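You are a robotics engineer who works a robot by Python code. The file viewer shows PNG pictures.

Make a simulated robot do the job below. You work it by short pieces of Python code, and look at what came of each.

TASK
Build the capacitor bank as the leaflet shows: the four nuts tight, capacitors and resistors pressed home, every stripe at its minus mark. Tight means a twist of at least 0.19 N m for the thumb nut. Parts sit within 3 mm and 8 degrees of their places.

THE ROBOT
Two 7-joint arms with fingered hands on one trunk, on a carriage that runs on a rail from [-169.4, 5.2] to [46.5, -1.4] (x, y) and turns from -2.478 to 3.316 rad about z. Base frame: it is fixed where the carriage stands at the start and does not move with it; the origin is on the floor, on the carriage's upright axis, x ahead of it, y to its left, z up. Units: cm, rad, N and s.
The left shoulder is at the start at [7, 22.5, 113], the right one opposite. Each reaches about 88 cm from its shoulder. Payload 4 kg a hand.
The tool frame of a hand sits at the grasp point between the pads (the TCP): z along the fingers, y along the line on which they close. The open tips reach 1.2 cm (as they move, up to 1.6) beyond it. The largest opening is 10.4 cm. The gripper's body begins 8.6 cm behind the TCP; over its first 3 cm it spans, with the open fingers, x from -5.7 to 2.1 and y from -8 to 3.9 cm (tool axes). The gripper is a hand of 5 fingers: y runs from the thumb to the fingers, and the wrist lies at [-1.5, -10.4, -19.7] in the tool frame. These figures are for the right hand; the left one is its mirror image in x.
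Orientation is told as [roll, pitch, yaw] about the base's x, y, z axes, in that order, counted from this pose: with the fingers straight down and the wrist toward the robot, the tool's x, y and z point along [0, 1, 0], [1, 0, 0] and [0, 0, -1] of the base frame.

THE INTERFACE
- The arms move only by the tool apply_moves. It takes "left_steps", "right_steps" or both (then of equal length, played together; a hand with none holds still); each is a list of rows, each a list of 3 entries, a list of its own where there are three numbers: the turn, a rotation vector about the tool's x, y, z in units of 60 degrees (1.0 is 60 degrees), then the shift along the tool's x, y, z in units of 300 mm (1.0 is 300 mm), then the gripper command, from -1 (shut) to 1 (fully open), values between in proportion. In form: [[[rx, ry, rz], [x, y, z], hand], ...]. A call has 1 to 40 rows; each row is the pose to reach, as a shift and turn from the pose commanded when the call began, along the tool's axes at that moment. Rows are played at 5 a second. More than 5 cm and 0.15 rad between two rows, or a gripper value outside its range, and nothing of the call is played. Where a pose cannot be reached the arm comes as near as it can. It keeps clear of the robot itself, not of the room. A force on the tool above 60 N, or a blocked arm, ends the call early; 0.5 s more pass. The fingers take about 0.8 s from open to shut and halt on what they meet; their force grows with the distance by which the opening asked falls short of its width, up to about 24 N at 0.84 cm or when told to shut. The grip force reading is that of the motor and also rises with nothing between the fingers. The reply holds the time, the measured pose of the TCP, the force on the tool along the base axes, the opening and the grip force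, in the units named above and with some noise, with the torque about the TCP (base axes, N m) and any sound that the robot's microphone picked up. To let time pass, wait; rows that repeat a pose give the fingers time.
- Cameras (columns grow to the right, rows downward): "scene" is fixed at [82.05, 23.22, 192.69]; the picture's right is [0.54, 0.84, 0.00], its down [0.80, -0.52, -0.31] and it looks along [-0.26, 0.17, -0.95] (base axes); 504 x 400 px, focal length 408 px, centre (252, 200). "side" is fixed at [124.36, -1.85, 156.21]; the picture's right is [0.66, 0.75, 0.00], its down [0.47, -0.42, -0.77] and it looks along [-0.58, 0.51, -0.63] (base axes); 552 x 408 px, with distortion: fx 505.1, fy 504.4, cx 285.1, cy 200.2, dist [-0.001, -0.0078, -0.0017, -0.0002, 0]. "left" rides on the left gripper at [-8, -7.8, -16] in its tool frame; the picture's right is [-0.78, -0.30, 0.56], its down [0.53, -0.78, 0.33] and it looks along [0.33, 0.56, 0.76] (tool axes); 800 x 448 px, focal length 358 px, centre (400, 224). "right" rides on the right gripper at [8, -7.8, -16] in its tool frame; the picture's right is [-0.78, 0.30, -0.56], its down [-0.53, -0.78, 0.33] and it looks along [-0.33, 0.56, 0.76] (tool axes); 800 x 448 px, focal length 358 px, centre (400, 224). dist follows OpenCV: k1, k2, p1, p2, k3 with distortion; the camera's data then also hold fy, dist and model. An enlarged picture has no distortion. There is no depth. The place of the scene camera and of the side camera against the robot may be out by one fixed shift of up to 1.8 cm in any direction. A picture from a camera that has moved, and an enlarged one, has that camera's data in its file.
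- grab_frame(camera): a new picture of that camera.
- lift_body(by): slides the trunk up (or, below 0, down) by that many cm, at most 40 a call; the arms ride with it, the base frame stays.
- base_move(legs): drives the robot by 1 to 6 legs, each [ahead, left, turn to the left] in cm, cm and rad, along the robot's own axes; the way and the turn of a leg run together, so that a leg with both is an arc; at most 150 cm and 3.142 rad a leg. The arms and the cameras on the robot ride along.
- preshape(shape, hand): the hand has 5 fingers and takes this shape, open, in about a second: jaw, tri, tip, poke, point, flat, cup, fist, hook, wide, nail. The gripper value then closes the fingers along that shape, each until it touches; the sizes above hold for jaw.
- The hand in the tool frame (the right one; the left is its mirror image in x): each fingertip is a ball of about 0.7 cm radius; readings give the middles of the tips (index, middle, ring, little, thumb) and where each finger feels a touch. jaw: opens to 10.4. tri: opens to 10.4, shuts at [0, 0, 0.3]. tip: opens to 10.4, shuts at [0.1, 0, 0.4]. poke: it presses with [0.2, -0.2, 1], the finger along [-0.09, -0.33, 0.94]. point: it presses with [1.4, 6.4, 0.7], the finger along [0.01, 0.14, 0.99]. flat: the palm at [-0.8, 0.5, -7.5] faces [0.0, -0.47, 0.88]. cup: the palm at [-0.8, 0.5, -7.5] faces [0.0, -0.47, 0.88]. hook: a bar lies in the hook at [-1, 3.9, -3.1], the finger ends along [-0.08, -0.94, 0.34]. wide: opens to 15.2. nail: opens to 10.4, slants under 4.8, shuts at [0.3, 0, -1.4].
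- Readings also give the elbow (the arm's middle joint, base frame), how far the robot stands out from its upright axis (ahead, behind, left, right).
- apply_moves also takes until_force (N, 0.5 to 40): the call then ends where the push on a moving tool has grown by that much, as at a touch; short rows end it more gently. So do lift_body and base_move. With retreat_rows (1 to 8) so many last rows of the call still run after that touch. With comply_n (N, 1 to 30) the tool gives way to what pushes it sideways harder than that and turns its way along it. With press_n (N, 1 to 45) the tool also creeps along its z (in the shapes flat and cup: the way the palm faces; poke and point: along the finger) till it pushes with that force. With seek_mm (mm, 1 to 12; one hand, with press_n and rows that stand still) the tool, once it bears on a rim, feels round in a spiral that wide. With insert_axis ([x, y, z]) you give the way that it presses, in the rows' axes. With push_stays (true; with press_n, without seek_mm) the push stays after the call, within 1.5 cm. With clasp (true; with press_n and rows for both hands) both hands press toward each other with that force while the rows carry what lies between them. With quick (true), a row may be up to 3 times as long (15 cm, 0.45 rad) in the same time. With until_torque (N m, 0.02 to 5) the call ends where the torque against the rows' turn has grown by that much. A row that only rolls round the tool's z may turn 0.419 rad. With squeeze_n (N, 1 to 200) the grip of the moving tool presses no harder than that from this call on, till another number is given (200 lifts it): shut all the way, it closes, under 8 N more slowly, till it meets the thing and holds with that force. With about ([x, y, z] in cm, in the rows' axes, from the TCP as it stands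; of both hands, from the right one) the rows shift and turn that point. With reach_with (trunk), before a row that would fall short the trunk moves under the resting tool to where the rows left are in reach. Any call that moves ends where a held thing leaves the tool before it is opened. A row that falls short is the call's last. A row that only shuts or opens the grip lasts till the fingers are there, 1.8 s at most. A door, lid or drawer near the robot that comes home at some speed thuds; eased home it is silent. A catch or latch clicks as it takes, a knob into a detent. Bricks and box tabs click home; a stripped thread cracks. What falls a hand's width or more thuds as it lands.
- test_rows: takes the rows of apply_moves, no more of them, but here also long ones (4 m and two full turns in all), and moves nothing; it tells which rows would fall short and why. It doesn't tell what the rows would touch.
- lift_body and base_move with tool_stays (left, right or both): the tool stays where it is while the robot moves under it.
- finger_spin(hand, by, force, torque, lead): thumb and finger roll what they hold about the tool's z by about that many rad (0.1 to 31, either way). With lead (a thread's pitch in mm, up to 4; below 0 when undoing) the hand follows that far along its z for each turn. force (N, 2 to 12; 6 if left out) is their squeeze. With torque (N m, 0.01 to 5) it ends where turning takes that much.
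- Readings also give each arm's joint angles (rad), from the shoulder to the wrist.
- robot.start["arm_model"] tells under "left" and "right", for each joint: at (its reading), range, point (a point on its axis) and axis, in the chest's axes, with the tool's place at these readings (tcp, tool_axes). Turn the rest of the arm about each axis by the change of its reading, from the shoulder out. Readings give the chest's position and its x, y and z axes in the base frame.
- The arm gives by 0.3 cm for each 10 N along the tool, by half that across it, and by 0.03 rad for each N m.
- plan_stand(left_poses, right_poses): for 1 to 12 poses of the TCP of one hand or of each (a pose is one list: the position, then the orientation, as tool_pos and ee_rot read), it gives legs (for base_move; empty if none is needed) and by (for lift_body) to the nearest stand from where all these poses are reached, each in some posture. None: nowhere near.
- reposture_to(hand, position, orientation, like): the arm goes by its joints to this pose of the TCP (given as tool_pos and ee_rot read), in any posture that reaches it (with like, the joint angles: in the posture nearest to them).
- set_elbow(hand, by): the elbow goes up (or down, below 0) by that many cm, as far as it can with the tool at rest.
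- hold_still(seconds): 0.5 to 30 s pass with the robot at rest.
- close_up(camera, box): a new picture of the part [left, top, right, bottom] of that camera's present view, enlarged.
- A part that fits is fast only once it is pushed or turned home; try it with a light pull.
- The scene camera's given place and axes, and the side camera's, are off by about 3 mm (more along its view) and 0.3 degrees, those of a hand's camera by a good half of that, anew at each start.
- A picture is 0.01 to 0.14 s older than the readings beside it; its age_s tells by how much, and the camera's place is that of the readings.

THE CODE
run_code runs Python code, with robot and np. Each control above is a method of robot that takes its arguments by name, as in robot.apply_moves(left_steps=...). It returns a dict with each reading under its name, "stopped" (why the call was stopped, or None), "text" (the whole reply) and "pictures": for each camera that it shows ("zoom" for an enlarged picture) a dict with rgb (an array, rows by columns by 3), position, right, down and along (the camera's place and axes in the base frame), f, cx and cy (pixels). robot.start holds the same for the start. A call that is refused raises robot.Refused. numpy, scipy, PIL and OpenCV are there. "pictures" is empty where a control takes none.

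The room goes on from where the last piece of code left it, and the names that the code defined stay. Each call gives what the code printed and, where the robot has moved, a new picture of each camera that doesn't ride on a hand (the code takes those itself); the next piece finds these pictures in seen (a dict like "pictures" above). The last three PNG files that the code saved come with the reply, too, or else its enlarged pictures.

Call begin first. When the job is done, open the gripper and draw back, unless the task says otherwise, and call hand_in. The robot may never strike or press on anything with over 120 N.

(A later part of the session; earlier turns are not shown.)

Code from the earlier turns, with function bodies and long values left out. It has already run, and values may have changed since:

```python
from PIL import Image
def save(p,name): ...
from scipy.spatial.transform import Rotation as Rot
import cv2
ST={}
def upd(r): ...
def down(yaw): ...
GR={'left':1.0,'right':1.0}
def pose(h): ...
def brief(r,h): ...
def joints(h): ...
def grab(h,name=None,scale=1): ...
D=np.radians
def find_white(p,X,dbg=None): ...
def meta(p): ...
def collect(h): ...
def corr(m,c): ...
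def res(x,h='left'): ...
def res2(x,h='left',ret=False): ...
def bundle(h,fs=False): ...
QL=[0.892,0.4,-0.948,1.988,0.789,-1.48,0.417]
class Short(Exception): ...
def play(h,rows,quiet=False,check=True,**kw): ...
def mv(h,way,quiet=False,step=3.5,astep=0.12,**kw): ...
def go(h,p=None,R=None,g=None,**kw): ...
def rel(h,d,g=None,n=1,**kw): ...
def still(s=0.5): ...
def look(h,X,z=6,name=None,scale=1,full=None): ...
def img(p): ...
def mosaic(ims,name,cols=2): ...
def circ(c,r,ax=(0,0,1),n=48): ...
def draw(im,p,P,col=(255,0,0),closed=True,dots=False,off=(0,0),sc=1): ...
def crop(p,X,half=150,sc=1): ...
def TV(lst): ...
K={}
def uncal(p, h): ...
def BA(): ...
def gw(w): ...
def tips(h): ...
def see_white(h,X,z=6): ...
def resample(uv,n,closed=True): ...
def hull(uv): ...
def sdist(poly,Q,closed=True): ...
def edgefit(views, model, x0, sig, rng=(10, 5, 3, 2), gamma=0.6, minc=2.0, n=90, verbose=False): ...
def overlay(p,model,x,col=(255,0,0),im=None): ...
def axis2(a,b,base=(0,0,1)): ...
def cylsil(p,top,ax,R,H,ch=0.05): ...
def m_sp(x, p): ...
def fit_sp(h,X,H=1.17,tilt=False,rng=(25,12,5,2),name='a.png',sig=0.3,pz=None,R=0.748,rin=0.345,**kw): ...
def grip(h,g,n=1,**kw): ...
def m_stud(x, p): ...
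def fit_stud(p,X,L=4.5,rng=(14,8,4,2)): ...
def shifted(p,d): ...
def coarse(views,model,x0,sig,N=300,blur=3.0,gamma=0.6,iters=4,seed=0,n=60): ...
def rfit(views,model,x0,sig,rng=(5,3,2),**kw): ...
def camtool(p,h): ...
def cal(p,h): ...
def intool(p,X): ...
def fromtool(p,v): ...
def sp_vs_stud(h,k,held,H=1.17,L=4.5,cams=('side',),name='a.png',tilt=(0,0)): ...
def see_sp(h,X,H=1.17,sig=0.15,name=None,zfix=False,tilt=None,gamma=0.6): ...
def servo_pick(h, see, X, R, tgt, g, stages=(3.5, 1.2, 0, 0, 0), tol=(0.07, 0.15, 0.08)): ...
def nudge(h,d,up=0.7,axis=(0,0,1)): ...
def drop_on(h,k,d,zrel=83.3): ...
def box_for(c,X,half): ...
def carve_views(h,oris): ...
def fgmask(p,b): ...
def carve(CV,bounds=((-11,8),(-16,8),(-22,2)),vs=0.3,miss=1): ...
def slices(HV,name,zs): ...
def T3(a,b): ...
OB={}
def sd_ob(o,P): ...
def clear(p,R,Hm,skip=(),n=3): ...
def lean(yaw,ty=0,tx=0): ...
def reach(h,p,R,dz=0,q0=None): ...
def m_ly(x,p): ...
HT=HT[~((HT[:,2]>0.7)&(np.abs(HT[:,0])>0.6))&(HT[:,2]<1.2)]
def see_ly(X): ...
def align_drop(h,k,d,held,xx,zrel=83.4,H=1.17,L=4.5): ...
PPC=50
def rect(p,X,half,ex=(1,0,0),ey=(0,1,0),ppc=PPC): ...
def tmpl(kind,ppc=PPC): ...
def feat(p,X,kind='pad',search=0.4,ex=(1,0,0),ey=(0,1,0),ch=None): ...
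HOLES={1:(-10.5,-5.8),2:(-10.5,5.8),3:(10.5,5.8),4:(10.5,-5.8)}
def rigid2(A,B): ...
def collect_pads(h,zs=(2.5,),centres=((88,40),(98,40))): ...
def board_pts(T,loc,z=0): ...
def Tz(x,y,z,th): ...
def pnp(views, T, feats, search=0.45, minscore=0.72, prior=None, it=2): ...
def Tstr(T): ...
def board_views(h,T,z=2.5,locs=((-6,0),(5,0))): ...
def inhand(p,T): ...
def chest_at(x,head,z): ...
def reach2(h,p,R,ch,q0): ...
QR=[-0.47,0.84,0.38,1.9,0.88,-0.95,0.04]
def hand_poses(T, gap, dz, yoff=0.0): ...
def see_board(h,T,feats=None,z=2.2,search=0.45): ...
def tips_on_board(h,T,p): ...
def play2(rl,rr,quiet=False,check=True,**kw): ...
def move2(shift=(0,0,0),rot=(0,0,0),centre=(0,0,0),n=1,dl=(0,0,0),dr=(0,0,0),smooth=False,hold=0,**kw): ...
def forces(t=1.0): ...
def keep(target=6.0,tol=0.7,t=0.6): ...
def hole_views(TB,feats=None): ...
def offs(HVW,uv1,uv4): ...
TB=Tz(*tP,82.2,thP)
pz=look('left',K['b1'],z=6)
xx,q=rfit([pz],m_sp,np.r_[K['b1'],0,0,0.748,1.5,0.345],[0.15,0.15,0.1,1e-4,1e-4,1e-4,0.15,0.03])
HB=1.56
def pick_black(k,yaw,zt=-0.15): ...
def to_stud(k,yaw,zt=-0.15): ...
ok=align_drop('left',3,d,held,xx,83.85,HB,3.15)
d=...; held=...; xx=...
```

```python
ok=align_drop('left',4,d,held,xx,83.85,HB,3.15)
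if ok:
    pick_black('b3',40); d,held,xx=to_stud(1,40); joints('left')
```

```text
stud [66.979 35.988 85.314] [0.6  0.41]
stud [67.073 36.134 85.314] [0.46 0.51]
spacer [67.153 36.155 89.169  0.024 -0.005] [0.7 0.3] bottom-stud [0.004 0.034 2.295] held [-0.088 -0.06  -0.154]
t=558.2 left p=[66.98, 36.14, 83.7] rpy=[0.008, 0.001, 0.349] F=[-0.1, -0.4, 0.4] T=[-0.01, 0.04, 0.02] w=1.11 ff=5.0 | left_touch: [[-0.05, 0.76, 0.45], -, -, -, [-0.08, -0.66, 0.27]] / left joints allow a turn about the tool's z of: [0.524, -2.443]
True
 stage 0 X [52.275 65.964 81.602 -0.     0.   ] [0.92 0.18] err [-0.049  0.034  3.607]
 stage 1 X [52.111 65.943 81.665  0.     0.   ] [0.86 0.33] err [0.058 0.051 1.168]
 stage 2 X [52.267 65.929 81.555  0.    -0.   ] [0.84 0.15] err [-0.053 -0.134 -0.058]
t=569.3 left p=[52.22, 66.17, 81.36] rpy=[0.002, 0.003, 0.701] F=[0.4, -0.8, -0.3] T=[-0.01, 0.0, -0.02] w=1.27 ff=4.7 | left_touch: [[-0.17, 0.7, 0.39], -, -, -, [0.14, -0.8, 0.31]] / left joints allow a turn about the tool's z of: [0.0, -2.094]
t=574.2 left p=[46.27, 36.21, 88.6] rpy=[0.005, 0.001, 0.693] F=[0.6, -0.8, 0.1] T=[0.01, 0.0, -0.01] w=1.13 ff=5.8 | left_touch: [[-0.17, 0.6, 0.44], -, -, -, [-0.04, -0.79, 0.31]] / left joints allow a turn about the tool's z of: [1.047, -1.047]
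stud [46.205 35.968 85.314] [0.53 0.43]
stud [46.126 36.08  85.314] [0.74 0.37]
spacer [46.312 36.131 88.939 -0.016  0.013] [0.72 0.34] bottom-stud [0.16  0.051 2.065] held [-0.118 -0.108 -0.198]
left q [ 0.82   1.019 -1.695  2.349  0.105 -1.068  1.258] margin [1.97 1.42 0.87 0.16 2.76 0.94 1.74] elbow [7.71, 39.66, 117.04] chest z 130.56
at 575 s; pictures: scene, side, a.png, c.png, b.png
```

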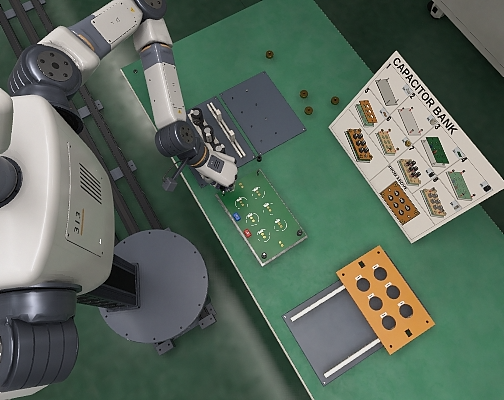

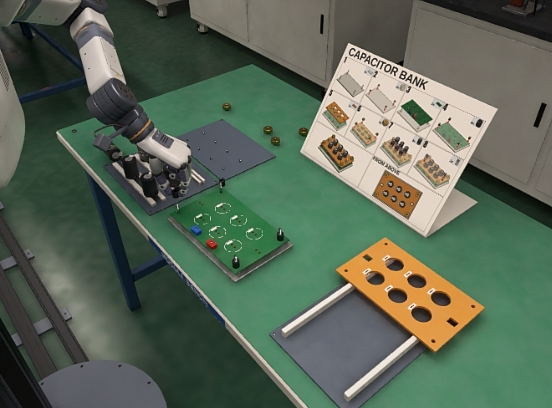

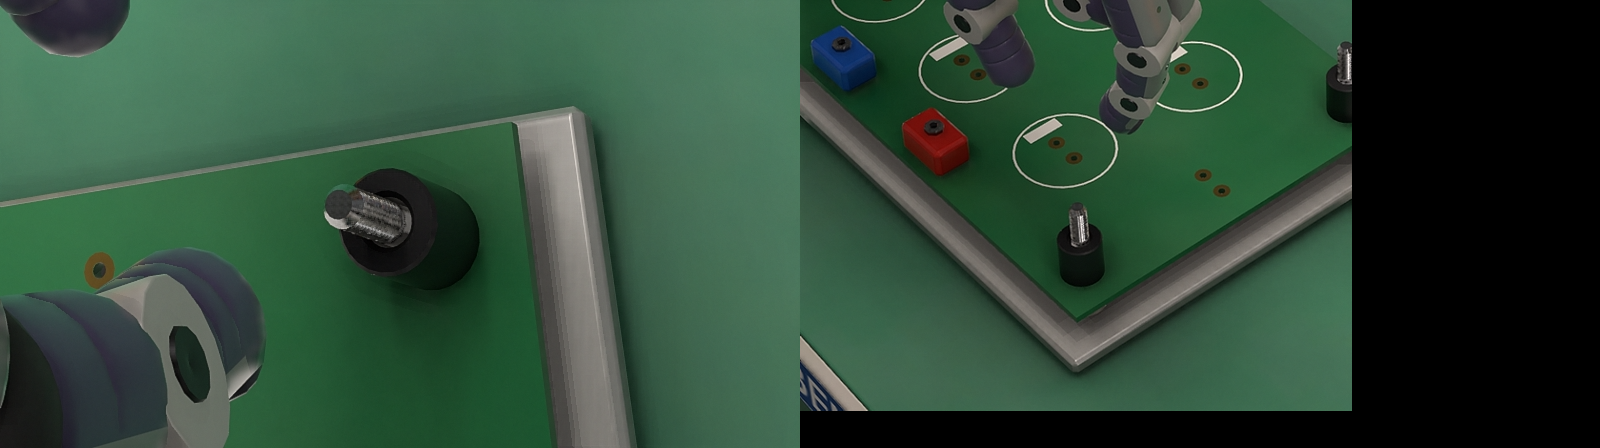

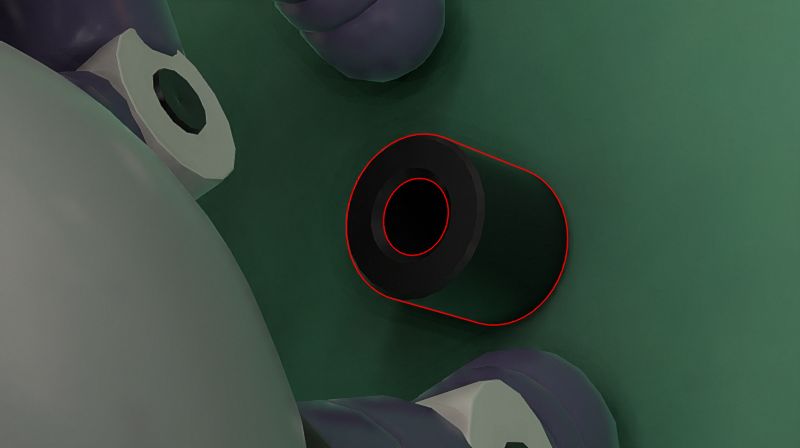

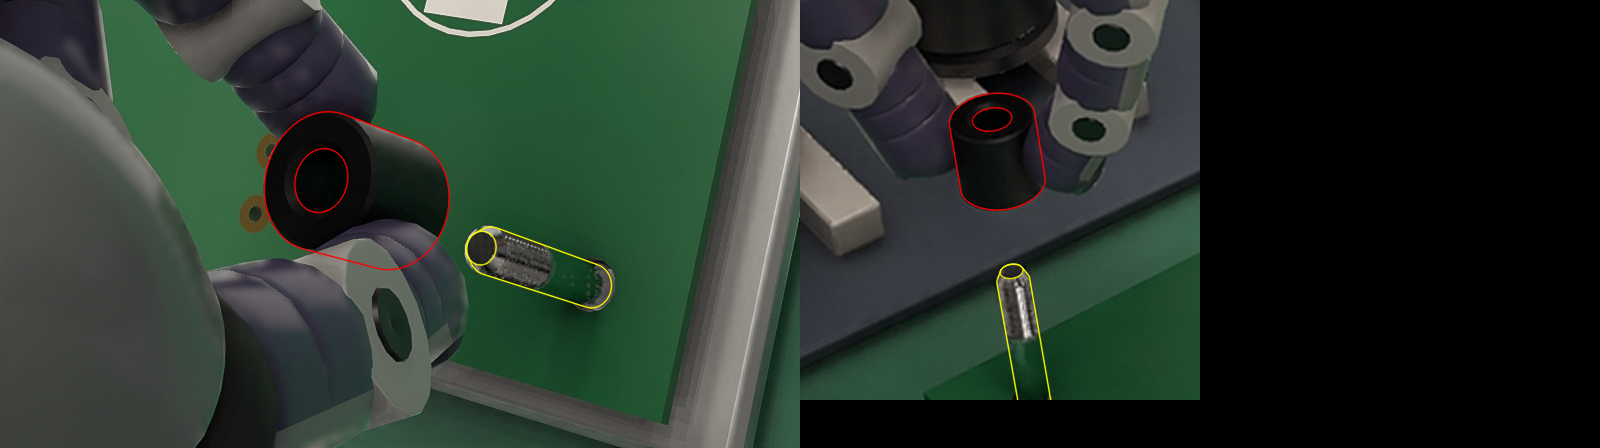

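```python
ok=align_drop('left',1,d,held,xx,83.85,HB,3.15)
for yaw in(0,15,30,45,60,75): print(yaw,clear(K['b4']+[0,0,0.08],lean(yaw),HT,('table','b4'),3))
```

```text
stud [46.225 35.97  85.314] [0.59 0.45]
stud [46.13  36.075 85.314] [0.67 0.41]
spacer [46.185 36.12  89.138 -0.01   0.009] [0.73 0.34] bottom-stud [0.023 0.047 2.264] held [-0.076 -0.081 -0.189]
t=581.0 left p=[46.14, 36.03, 83.77] rpy=[0.005, 0.001, 0.693] F=[-2.6, 0.6, 0.2] T=[0.01, 0.0, -0.02] w=1.15 ff=4.7 | left_touch: [[-0.08, 0.52, 0.38], -, -, -, [-0.03, -0.73, 0.28]] / left joints allow a turn about the tool's z of: [1.047, -1.222]
True
0 [(0.15, 'rack', [-0.2, -2.8, 1.1]), (0.93, 'plate', [-0.8, 2.6, 0.2]), (1.02, 'board', [-1.1, 2.6, -0.7])]
15 [(0.15, 'rack', [-0.2, -2.8, 1.1]), (1.43, 'plate', [-0.8, 2.3, 0.2]), (1.56, 'rails', [-0.8, -2.8, -0.4])]
30 [(0.15, 'rack', [-0.2, -2.8, 1.1]), (1.03, 'rails', [-0.5, -3.1, -0.1]), (2.0, 'plate', [-0.8, 2.3, 0.2])]
45 [(0.15, 'rack', [-0.2, -2.8, 1.1]), (0.71, 'rails', [0.1, -3.4, -0.1]), (2.6, 'plate', [-0.8, 2.3, 0.2])]
60 [(0.15, 'rack', [-0.2, -2.8, 1.1]), (0.59, 'rails', [1.0, -3.4, -0.1]), (2.97, 'plate', [-0.8, -1.9, 0.2])]
75 [(0.15, 'rack', [0.4, -2.8, 1.1]), (0.98, 'rails', [1.0, -3.4, -0.1]), (2.45, 'plate', [-0.8, -1.9, 0.2])]
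at 584 s; pictures: scene, side, b.png, a.png
```

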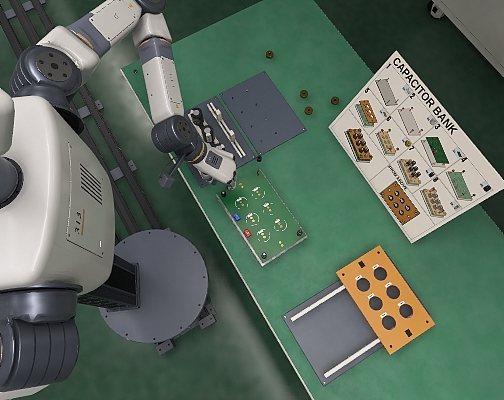

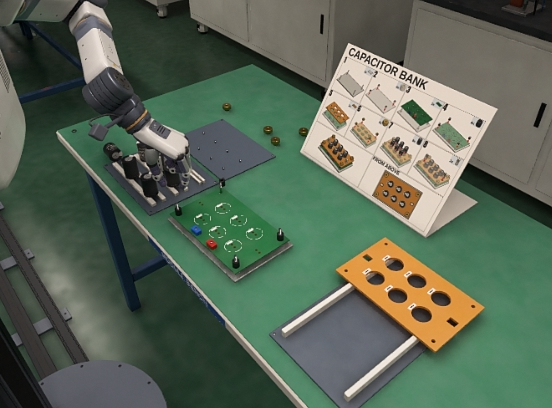

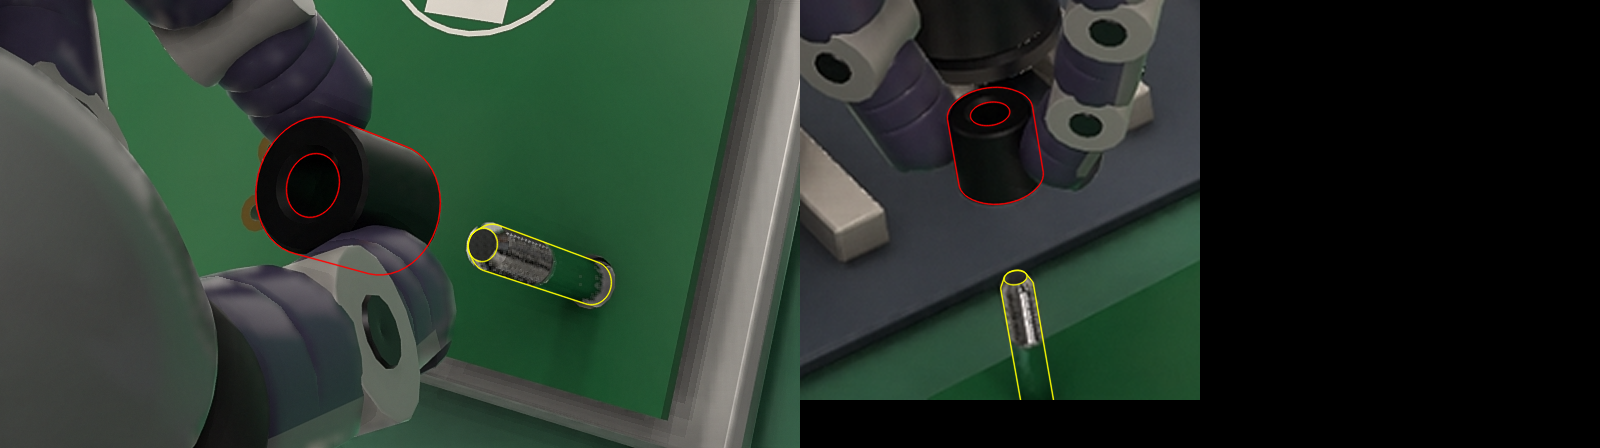

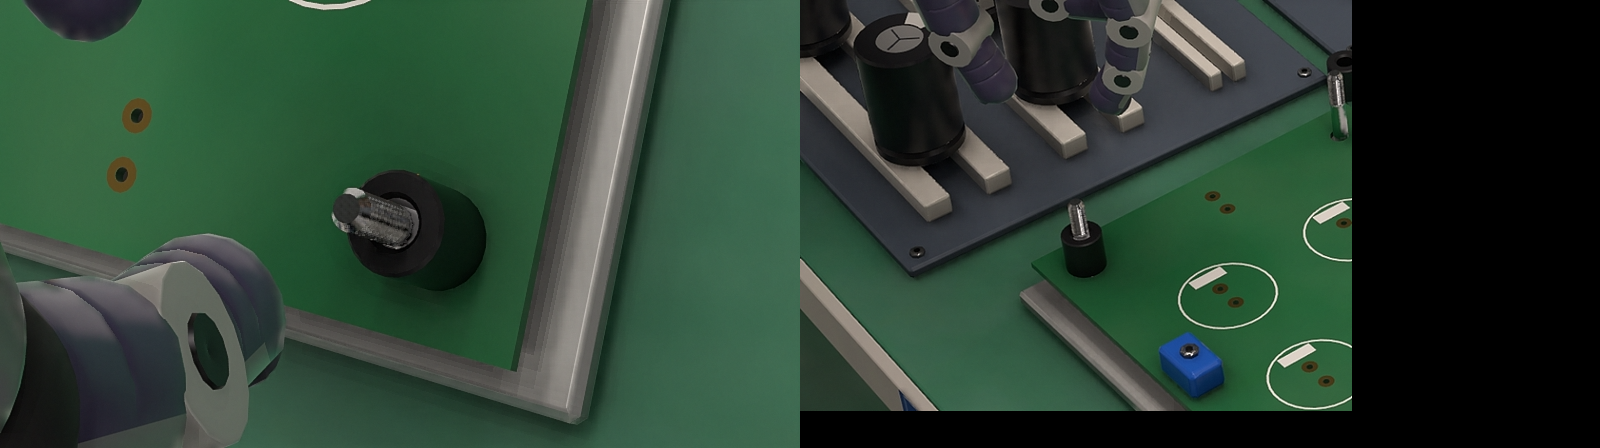

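```python
pick_black('b4',25,zt=0.08); d,held,xx=to_stud(2,35,zt=0.08); joints('left')
```

```text
stage 0 X [41.552 50.888 81.602 -0.    -0.   ] [0.89 0.19] err [-0.095 -0.214  3.512]
 stage 1 X [41.592 50.993 81.661  0.    -0.   ] [0.89 0.18] err [ 0.025 -0.038  1.325]
 stage 2 X [41.568 50.899 81.538 -0.     0.   ] [0.85 0.16] err [0.009 0.088 0.041]
t=591.1 left p=[41.5, 51.08, 81.73] rpy=[-0.005, 0.005, 0.437] F=[-1.1, -0.4, 4.0] T=[-0.04, 0.06, 0.0] w=0.64 ff=5.1 | left_touch: [[-0.02, 0.68, 0.41], -, -, -, [-0.15, -1.16, 0.71]] / left joints allow a turn about the tool's z of: [0.175, -2.793]
t=594.7 left p=[46.1, 47.91, 89.06] rpy=[-0.002, -0.001, 0.614] F=[0.2, -0.7, -0.2] T=[0.01, 0.0, -0.01] w=0.77 ff=4.8 | left_touch: [[-0.09, 0.72, 0.36], -, -, -, [-0.06, -0.81, 0.4]] / left joints allow a turn about the tool's z of: [0.349, -2.269]
stud [46.04  47.615 85.314] [0.53 0.58]
stud [46.088 47.648 85.314] [0.71 0.36]
spacer [46.325 47.847 88.891  0.028  0.014] [0.63 0.42] bottom-stud [0.136 0.184 2.018] held [-0.007 -0.025  0.233]
left q [ 1.061  1.073 -1.71   2.073  0.492 -0.719  0.944] margin [1.91 1.47 0.86 0.44 2.37 1.29 2.06] elbow [7.15, 41.17, 121.37] chest z 130.4
at 595 s; pictures: scene, side, c.png, b.png
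```

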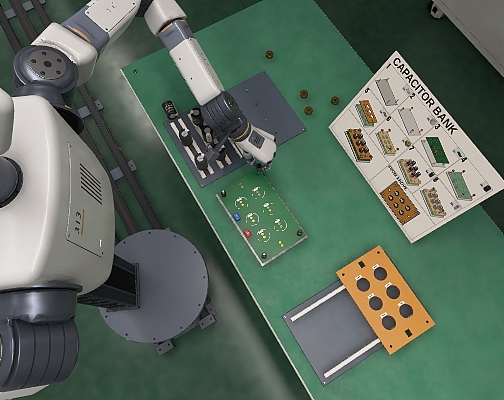

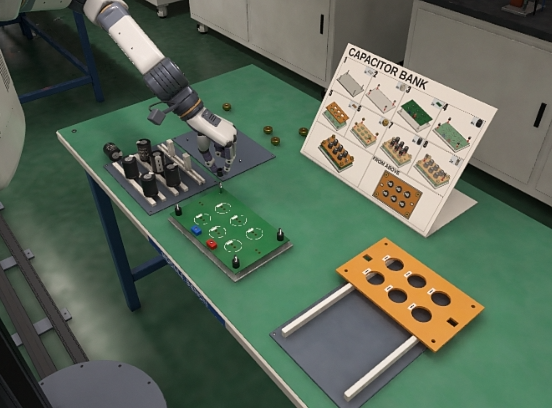

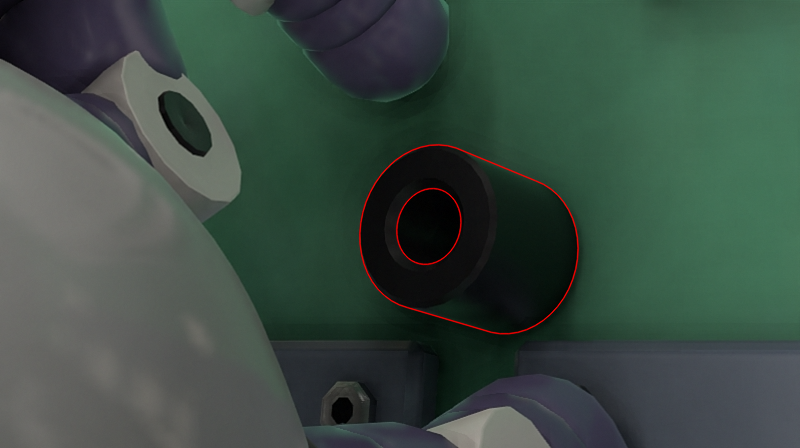

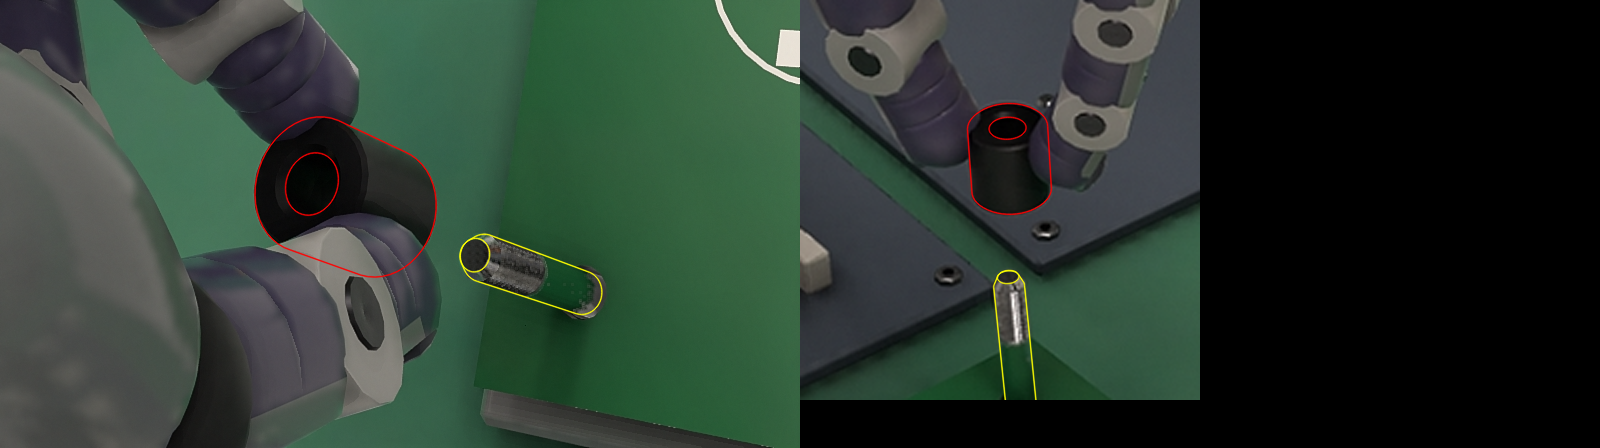

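```python
ok=align_drop('left',2,d,held,xx,84.15,HB,3.15)
if ok:
    go('left',[46,50,98],down(D(50)),quiet=True); still()
    look('side',TB[0],z=3.2,name='b.png',scale=2); pO=look('scene',K['o2']+[0,2.8,0],z=3.2,name='c.png',scale=2)
```

```text
stud [46.041 47.498 85.314] [0.49 0.47]
stud [46.089 47.643 85.314] [0.71 0.35]
spacer [46.32  47.589 89.049  0.04   0.01 ] [0.62 0.27] bottom-stud [ 0.114 -0.068  2.177] held [-0.06  -0.076  0.127]
stud [46.102 47.604 85.314] [0.47 0.5 ]
stud [46.087 47.645 85.314] [0.69 0.4 ]
spacer [46.103 47.547 89.041  0.02  -0.001] [0.62 0.28] bottom-stud [-0.073 -0.094  2.167] held [-0.133 -0.16   0.062]
stud [46.038 47.589 85.314] [0.51 0.61]
stud [46.097 47.646 85.314] [0.56 0.27]
spacer [46.239 47.724 89.168  0.011  0.011] [0.65 0.37] bottom-stud [0.077 0.065 2.294] held [-0.057 -0.091  0.206]
t=604.6 left p=[46.09, 47.6, 83.9] rpy=[0.0, 0.0, 0.614] F=[-0.6, 0.3, 0.2] T=[-0.01, -0.01, 0.04] w=0.89 ff=5.1 | left_touch: [[-0.09, 0.57, 0.38], -, -, -, [-0.09, -0.8, 0.35]] / left joints allow a turn about the tool's z of: [0.524, -2.443]
True
at 609 s; pictures: scene, side, a.png, b.png, c.png
```

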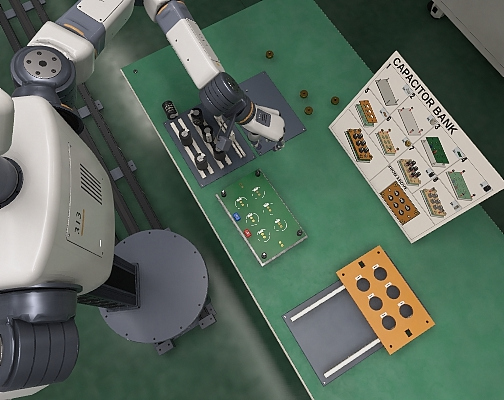

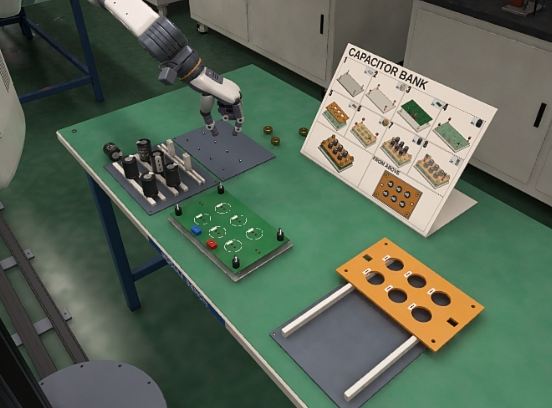

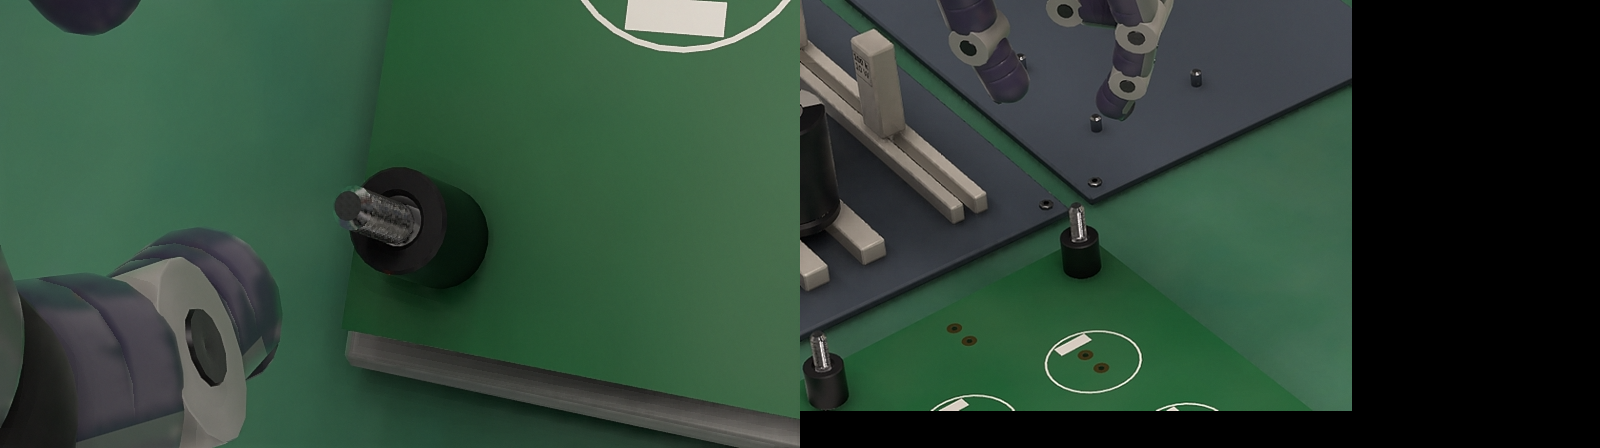

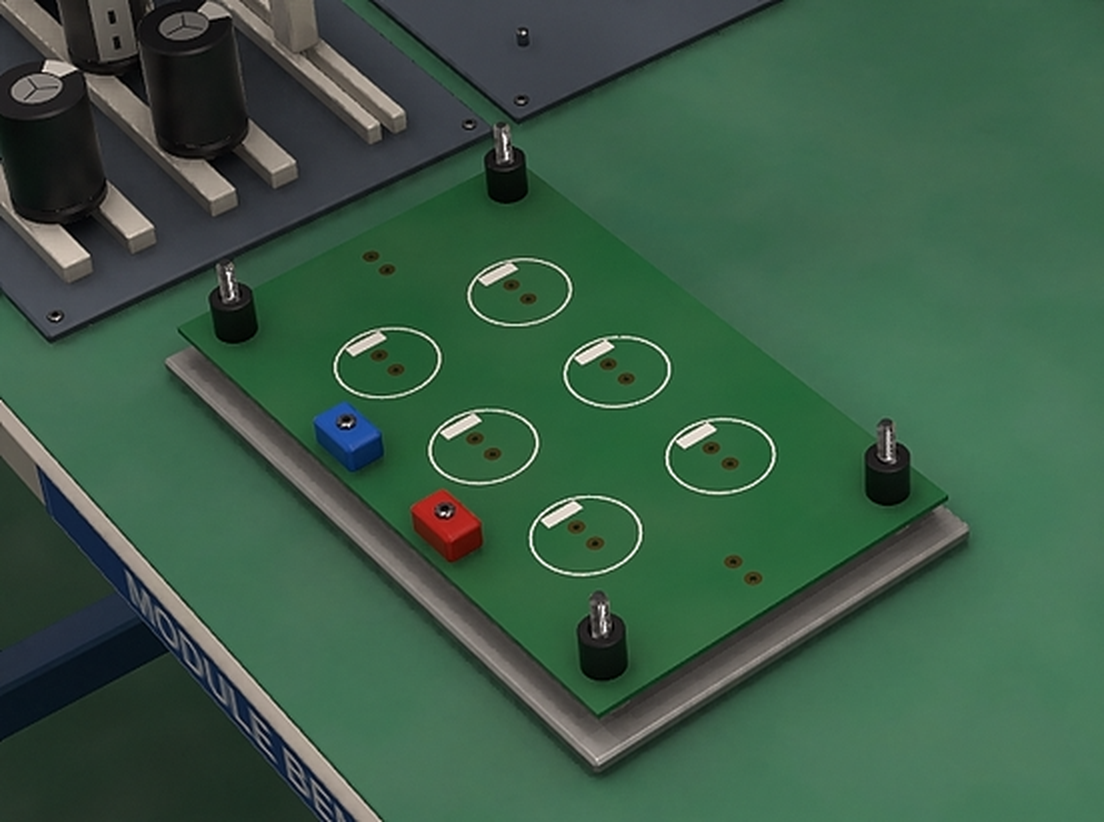

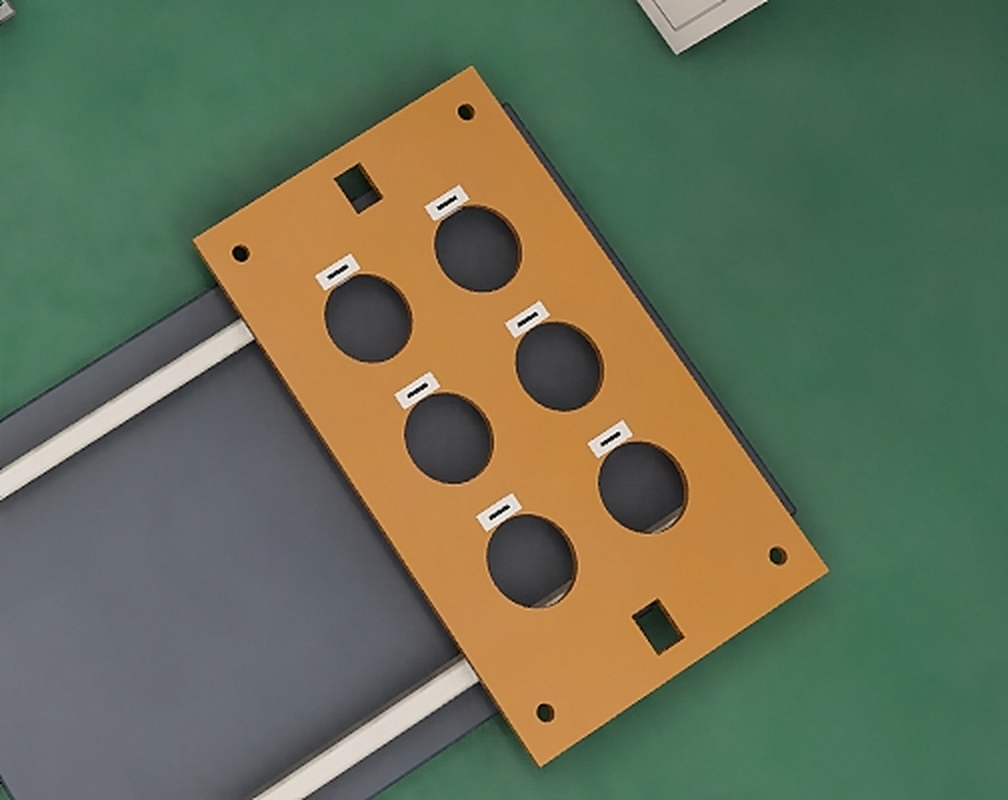

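```python
t,th,e=rigid2([HOLES[i] for i in range(1,5)],[K['oh%d'%i][:2] for i in range(1,5)]); print(t,np.degrees(th),e)
TO=Tz(t[0]-0.08,t[1]+0.02,82.86,th)
for head,z in((65,112),(65,118),(75,112),(75,118),(75,124),(85,118),(85,124)):
    ch=chest_at(45.5,head,z); o=[]
    for cx,cy,cz in((93.3,56.5,82.5),(90,45,88),(75,42,88),(56.6,41.9,88),(56.6,41.9,84)):
        o.append((reach2('left',[cx-12.7,cy,cz],lean(90,-12),ch,QL),reach2('right',[cx+12.7,cy,cz],lean(90,12),ch,QR)))
    print(head,z,o)
for ln in(8,12,15,18): print(ln,clear(np.array([56.63-13.2,41.88,83.8]),lean(90,-ln),HT,('plate','table','board'),2))
```

```text
[93.337 56.543] -1.8682860999226667 0.04985667738236543
65 112 [(0.4, None), (0.33, 0.77), (0.28, 0.69), (None, 0.43), (None, 0.45)]
65 118 [(0.37, None), (0.28, 0.83), (0.08, 0.74), (None, 0.47), (0.02, 0.52)]
75 112 [(0.15, 0.63), (0.27, 0.81), (0.34, 0.56), (0.0, 0.28), (0.04, 0.31)]
75 118 [(0.11, 0.47), (0.27, 0.87), (0.18, 0.6), (0.06, 0.33), (0.13, 0.39)]
75 124 [(0.04, None), (0.25, 0.93), (0.29, 0.68), (0.16, 0.42), (0.25, 0.49)]
85 118 [(None, 0.76), (0.06, 0.94), (0.29, 0.5), (0.19, 0.21), (0.25, 0.26)]
85 124 [(None, 0.56), (0.05, 0.99), (0.35, 0.58), (0.28, 0.3), (0.36, 0.38)]
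8 [(0.81, 'cC', [5.8, -0.1, -4.3]), (2.6, 's2', [-1.1, 3.5, -1.3])]
12 [(0.33, 'cC', [5.8, -0.1, -4.3]), (2.66, 's2', [-1.1, 3.5, -1.3])]
15 [(0.12, 'cC', [5.8, -0.1, -4.3]), (2.53, 'cA', [5.8, -2.8, -6.1])]
18 [(-0.11, 'cC', [5.8, -0.1, -4.6]), (2.17, 'cA', [5.8, -4.0, -7.0])]
at 609 s; pictures: none, as the robot has not moved
```

```python
go('left',[30,48,100],down(D(50)),quiet=True)
r=upd(robot.base_move(legs=[[0,0,float(D(22))]])); print(r['robot x, y, heading']); r=upd(robot.lift_body(by=-5)); brief(r,'left'); brief(r,'right')
pO=look('scene',TO[0],z=3.6)
im,ok=rect(pO,TO[0],13,TO[1][:,0],TO[1][:,1],ppc=40); im=im[200:-200]
for k in range(-12,13): cv2.line(im,(520+40*k,0),(520+40*k,12),(255,255,255)); cv2.line(im,(0,320+40*k),(12,320+40*k),(255,255,255))
Image.fromarray(im).save('a.png')
```

```text
[44.25, -1.69, 1.522]
t=612.8 left p=[12.29, 38.79, 95.07] rpy=[-0.004, 0.001, 1.273] F=[-0.4, 0.0, -1.1] T=[0.01, -0.01, -0.04] w=2.68 ff=0.0
t=612.8 right p=[92.51, 12.62, 93.07] rpy=[-0.002, 0.001, 1.706] F=[0.0, -0.3, 0.8] T=[-0.01, 0.0, 0.0] w=7.64 ff=0.0
at 613 s; pictures: scene, side, a.png
```

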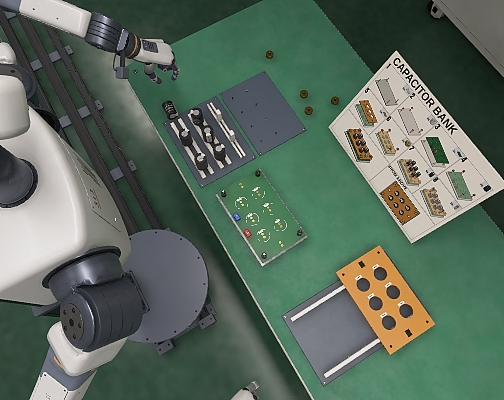

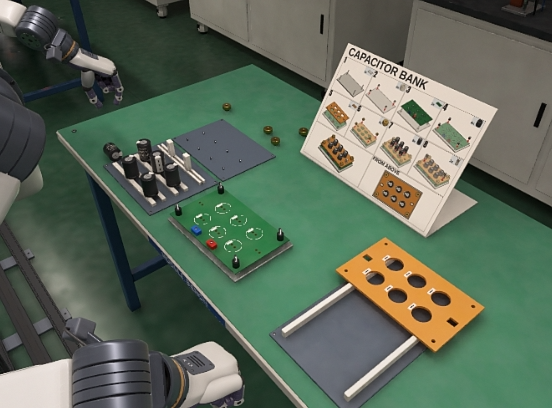

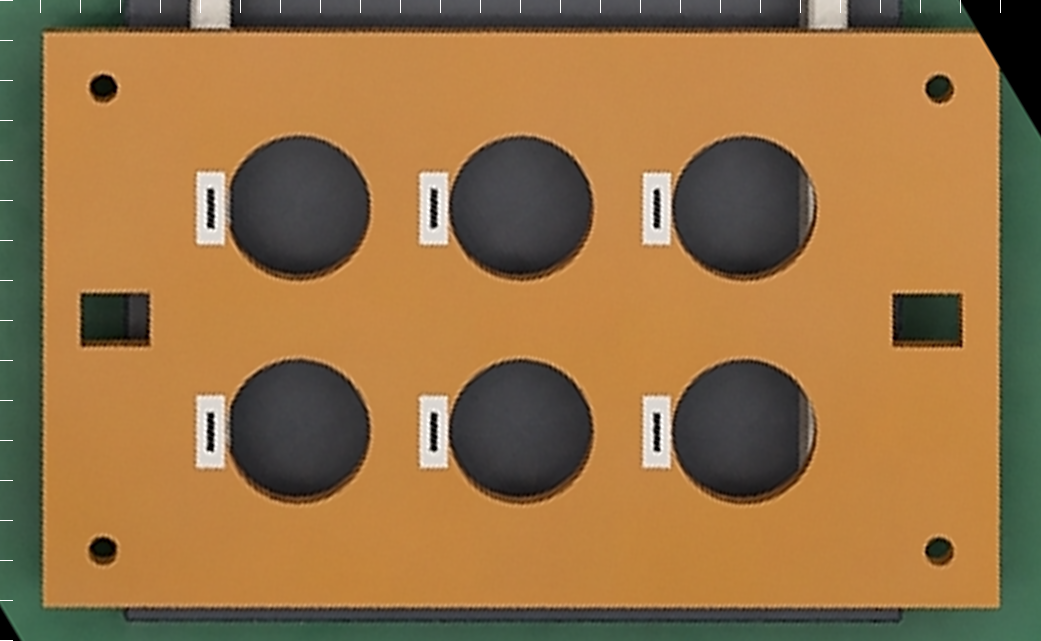

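```python
CAPXY={i+1:xy for i,xy in enumerate([(-5.6,-2.8),(0,-2.8),(5.6,-2.8),(-5.6,2.8),(0,2.8),(5.6,2.8)])}
OF={'L%d'%i:((x_-2.2,y_),'label') for i,(x_,y_) in CAPXY.items()}
def tmpl(kind,ppc=PPC):
    R_={'pad':0.42,'hole':0.55,'label':1.05}[kind]; n=int(R_*ppc); t=np.arange(-n,n+1)/ppc; gx,gy=np.meshgrid(t,t); r=np.hypot(gx,gy)
    s=lambda a:np.clip((a-r)*ppc+0.5,0,1); b=lambda a,c:np.clip((a-np.abs(gx))*ppc+0.5,0,1)*np.clip((c-np.abs(gy))*ppc+0.5,0,1)
    T=s(0.3)-1.2*s(0.13) if kind=='pad' else -s(0.36) if kind=='hole' else b(0.35,0.9)-1.3*b(0.09,0.5)
    return cv2.GaussianBlur(T.astype(np.float32),(0,0),1.5),n
_feat=feat
def feat(p,X,kind='pad',search=0.4,ex=(1,0,0),ey=(0,1,0),ch=None):
    return _feat(p,X,kind,search,ex,ey,(lambda im:im[...,2]) if kind=='label' else ch)
T,obs,e=pnp([pO],TO,OF,prior=[1,1,1e-3,1e-4,1e-4,0.1]); print(Tstr(T),len(obs),e)
go('right',[92,30,100],down(D(90)),quiet=True)
r=upd(robot.preshape(shape='jaw',hand='right')); GR['right']=1.0
tho=Rot.from_matrix(TO[1]).as_rotvec()[2]; Ro=down(tho+np.pi/2)
BTO=np.array([0,-3.1,-0.15])  # plate top centre in tool axes
pg=TO[0]-Ro@BTO
go('right',pg+[0,0,10],Ro,gw(9.6),quiet=True); go('right',pg+[0,0,2.5],Ro); still(); joints('right'); print(ST['right_fingertips'])
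def see_or(h,T,locs=((-7,0),(0,0)),z=2.2,search=0.45):
    full=grab(h); V=[look(h,board_pts(T,l)[0],z=z,full=full) for l in locs]
    Tn,obs,e=pnp(V,T,OF,search=search); print(h,Tn and Tstr(Tn),[o[3] for o in obs],e)
    if Tn is not None: print('  in hand',inhand(V[0],Tn)[0],np.degrees(Rot.from_matrix(inhand(V[0],Tn)[1]@np.diag([-1,1,-1.])).as_rotvec()))
    return Tn,V
T,V=see_or('right',TO); grab('right','a.png',1.5)
```

```text
[93.291 56.556 82.86 ] rot(deg) [-0.     0.    -1.839] 6 0.016327390318383123
t=619.9 right p=[93.42, 59.68, 85.38] rpy=[0.0, -0.001, 1.539] F=[1.2, -1.2, -0.1] T=[-0.01, 0.0, 0.0] w=9.68 ff=0.0 | right joints allow a turn about the tool's z of: [2.094, -1.047]
right q [ 0.504  0.71  -0.22   1.213  0.794 -1.019 -0.106] margin [1.66 1.11 2.35 1.18 2.07 0.99 2.9 ] elbow [89.4, 17.55, 103.54] chest z 125.55
[[0.61, 5.05, 0.53], [-1.13, 5.51, 0.34], [-2.69, 5.67, -0.04], [-4.33, 5.33, -1.72], [0.0, -5.62, 0.24]]
right [93.239 56.736 82.758] rot(deg) [-0.176  0.128 -1.816] ['L1', 'L4', 'L5', 'L2', 'L5'] 0.0010216707759594303
  in hand [ 0.074 -3.077  2.682] [ 0.308 -0.026 -0.19 ]
at 620 s; pictures: scene, side, a.png
```

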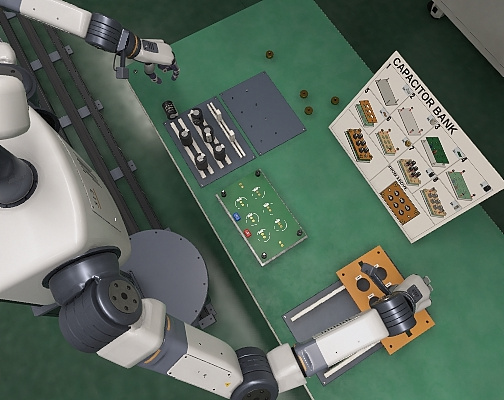

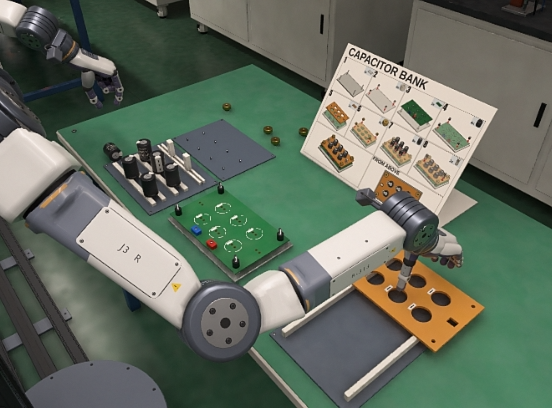

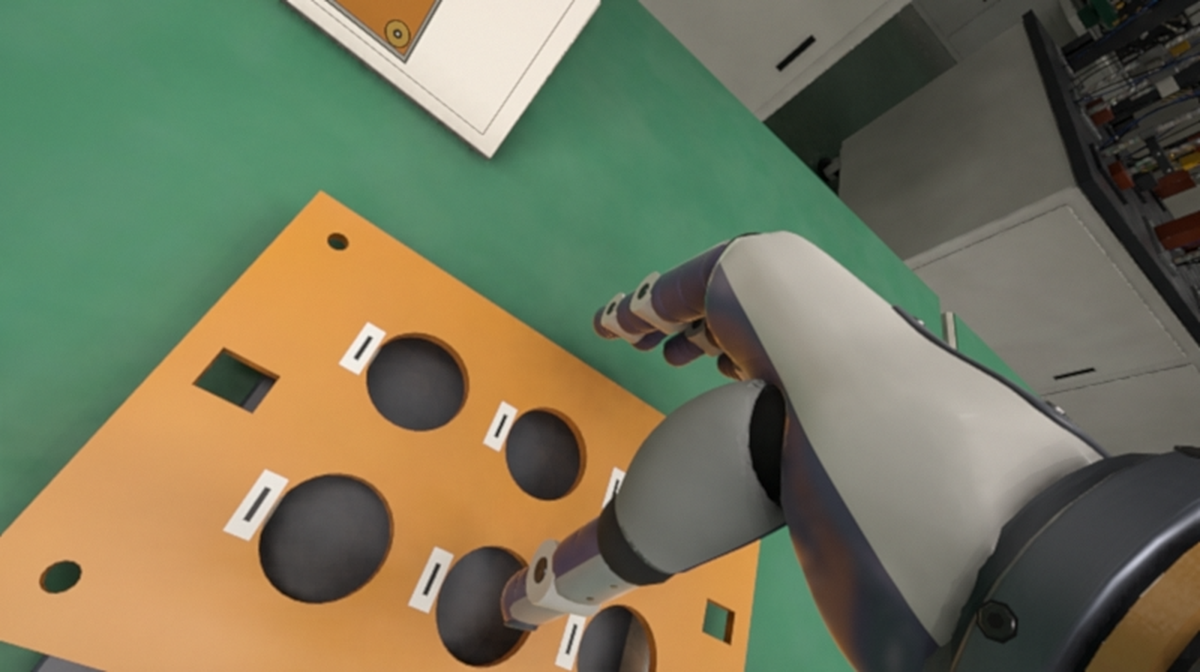

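```python
grip('right',1.0,quiet=True)
c,Rh=inhand(V[0],T); e=c-BTO
rel('right',V[0]['tR']@(e-[0,0,1.5]),n=2,quiet=True)
r=rel('right',[0,0,-1.5],n=6,until_force=2.5); still()
T,V=see_or('right',TO); print(ST['right_fingertips'])
if not r['stopped']:
    r=grip('right',-1,squeeze_n=7); r=grip('right',-1,squeeze_n=14,n=3); r=still(1.0); brief(r,'right'); print(r['right_mean force'],ST['right_fingertips'])
    T,V=see_or('right',TO)
grab('right','a.png',1.5)
```

```text
t=623.3 right p=[93.43, 59.77, 82.77] rpy=[0.0, -0.001, 1.539] F=[0.0, 0.5, 0.3] T=[0.03, 0.0, 0.06] w=9.82 ff=0.2 | right joints allow a turn about the tool's z of: [2.094, -0.873]
right [93.285 56.597 82.707] rot(deg) [-0.138  0.109 -1.84 ] ['L1', 'L4', 'L5', 'L2', 'L5'] 0.0010370603821826944
  in hand [-0.025 -3.142 -0.045] [ 0.294 -0.037 -0.179]
[[0.56, 5.59, 0.35], [-1.05, 5.85, 0.34], [-2.75, 5.92, 0.0], [-4.29, 5.75, -1.94], [-0.02, -5.86, 0.21]]
t=625.1 right p=[93.47, 59.76, 82.73] rpy=[0.0, -0.001, 1.539] F=[0.5, -0.1, 0.2] T=[-0.03, 0.0, 0.04] w=8.55 ff=7.5 | right_touch: [-, [-1.12, 4.09, 0.36], [-2.71, 4.04, -0.05], -, [0.04, -4.14, 0.2]] / right joints allow a turn about the tool's z of: [2.094, -0.873]
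t=626.1 right p=[93.35, 59.81, 82.68] rpy=[0.0, -0.003, 1.539] F=[0.7, -0.2, 0.6] T=[0.05, 0.05, 0.0] w=8.18 ff=13.8 | right_touch: [[0.69, 4.32, -0.06], [-1.13, 4.23, 0.38], [-2.76, 4.2, -0.05], -, [0.15, -3.86, 0.3]] / right joints allow a turn about the tool's z of: [2.094, -0.873]
t=627.1 right p=[93.33, 59.81, 82.68] rpy=[0.0, -0.003, 1.539] F=[1.1, 0.3, -0.8] T=[0.02, -0.04, 0.0] w=8.26 ff=14.3 | right_touch: [[0.7, 4.26, -0.15], [-1.09, 4.34, 0.39], [-2.67, 4.2, 0.01], -, [0.01, -3.93, 0.28]]
[0.48, -0.06, -0.43] [[0.59, 5.06, 0.52], [-1.12, 4.82, 0.37], [-2.73, 4.73, -0.06], [-4.25, 4.67, -1.32], [0.1, -4.36, 0.29]]
right [93.194 56.868 82.714] rot(deg) [-0.19   0.138 -3.381] ['L1', 'L4', 'L5', 'L2'] 0.0008218404819966261
  in hand [ 0.115 -2.887 -0.094] [ 0.428 -0.021  1.356]
at 627 s; pictures: scene, side, a.png
```

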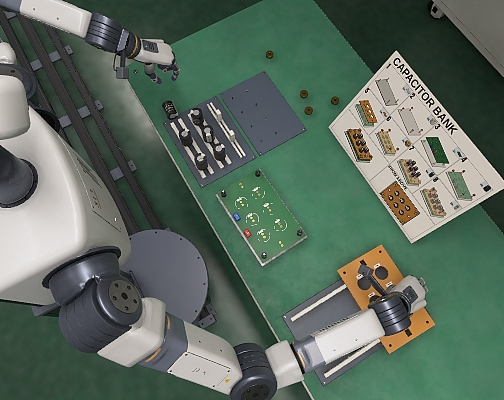

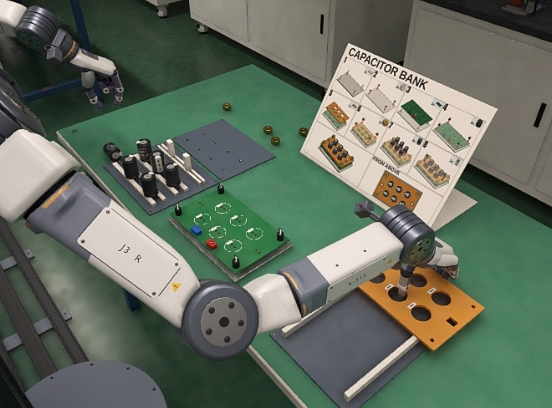

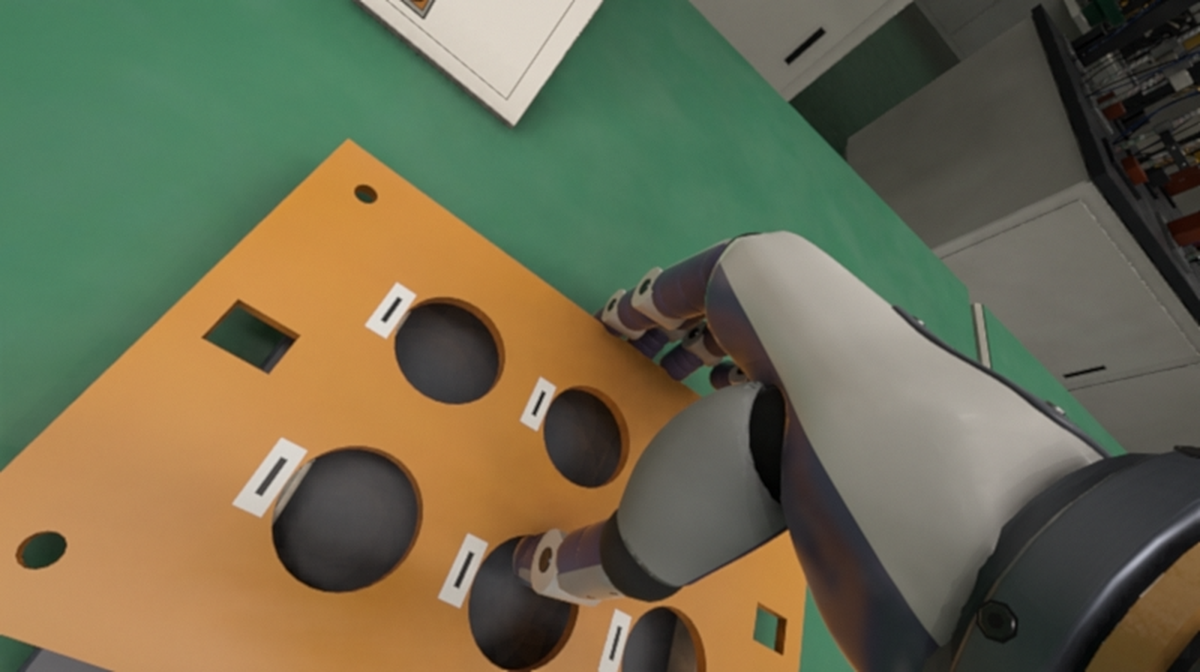

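```python
HO=inhand(V[0],T)
def pred(h,Hh):
    p0,Rr=pose(h); return p0+Rr@Hh[0],Rr@Hh[1]
r=rel('right',[0,0,1.0],n=5); r=still(1.0); print(r['right_mean force'])
T,V=see_or('right',pred('right',HO)); 
r=still(3.0); brief(r,'right'); T,V=see_or('right',T or pred('right',HO)); save(look('scene',TO[0],z=3),'a.png')
```

```text
t=628.5 right p=[93.47, 59.8, 83.79] rpy=[0.0, -0.003, 1.537] F=[0.0, 0.1, -2.3] T=[0.05, -0.01, 0.01] w=8.53 ff=14.2 | right_touch: [[0.65, 4.27, 0.0], [-1.13, 4.38, 0.4], [-2.69, 4.33, 0.01], -, [-0.17, -3.9, 0.43]] / right joints allow a turn about the tool's z of: [2.094, -0.873]
[0.04, 0.12, -2.0]
right [93.44  57.015 83.707] rot(deg) [-0.092 -2.659 -2.595] ['L1', 'L4', 'L5', 'L2', 'L5'] 0.0006642925093006097
  in hand [ 0.027 -2.918 -0.005] [ 0.34  -2.76   0.525]
t=632.5 right p=[93.47, 59.8, 83.76] rpy=[0.0, -0.003, 1.539] F=[0.0, -0.3, -1.8] T=[0.02, -0.01, -0.02] w=8.38 ff=14.5 | right_touch: [[0.69, 4.34, 0.01], [-1.11, 4.29, 0.37], [-2.82, 4.21, 0.0], -, [-0.04, -3.87, 0.43]]
right [93.372 57.034 83.732] rot(deg) [-0.339 -2.207 -3.277] ['L1', 'L4', 'L5', 'L2', 'L5'] 0.000650477389765744
  in hand [ 0.095 -2.901 -0.03 ] [ 0.589 -2.312  1.211]
at 632 s; pictures: scene, side, a.png
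```

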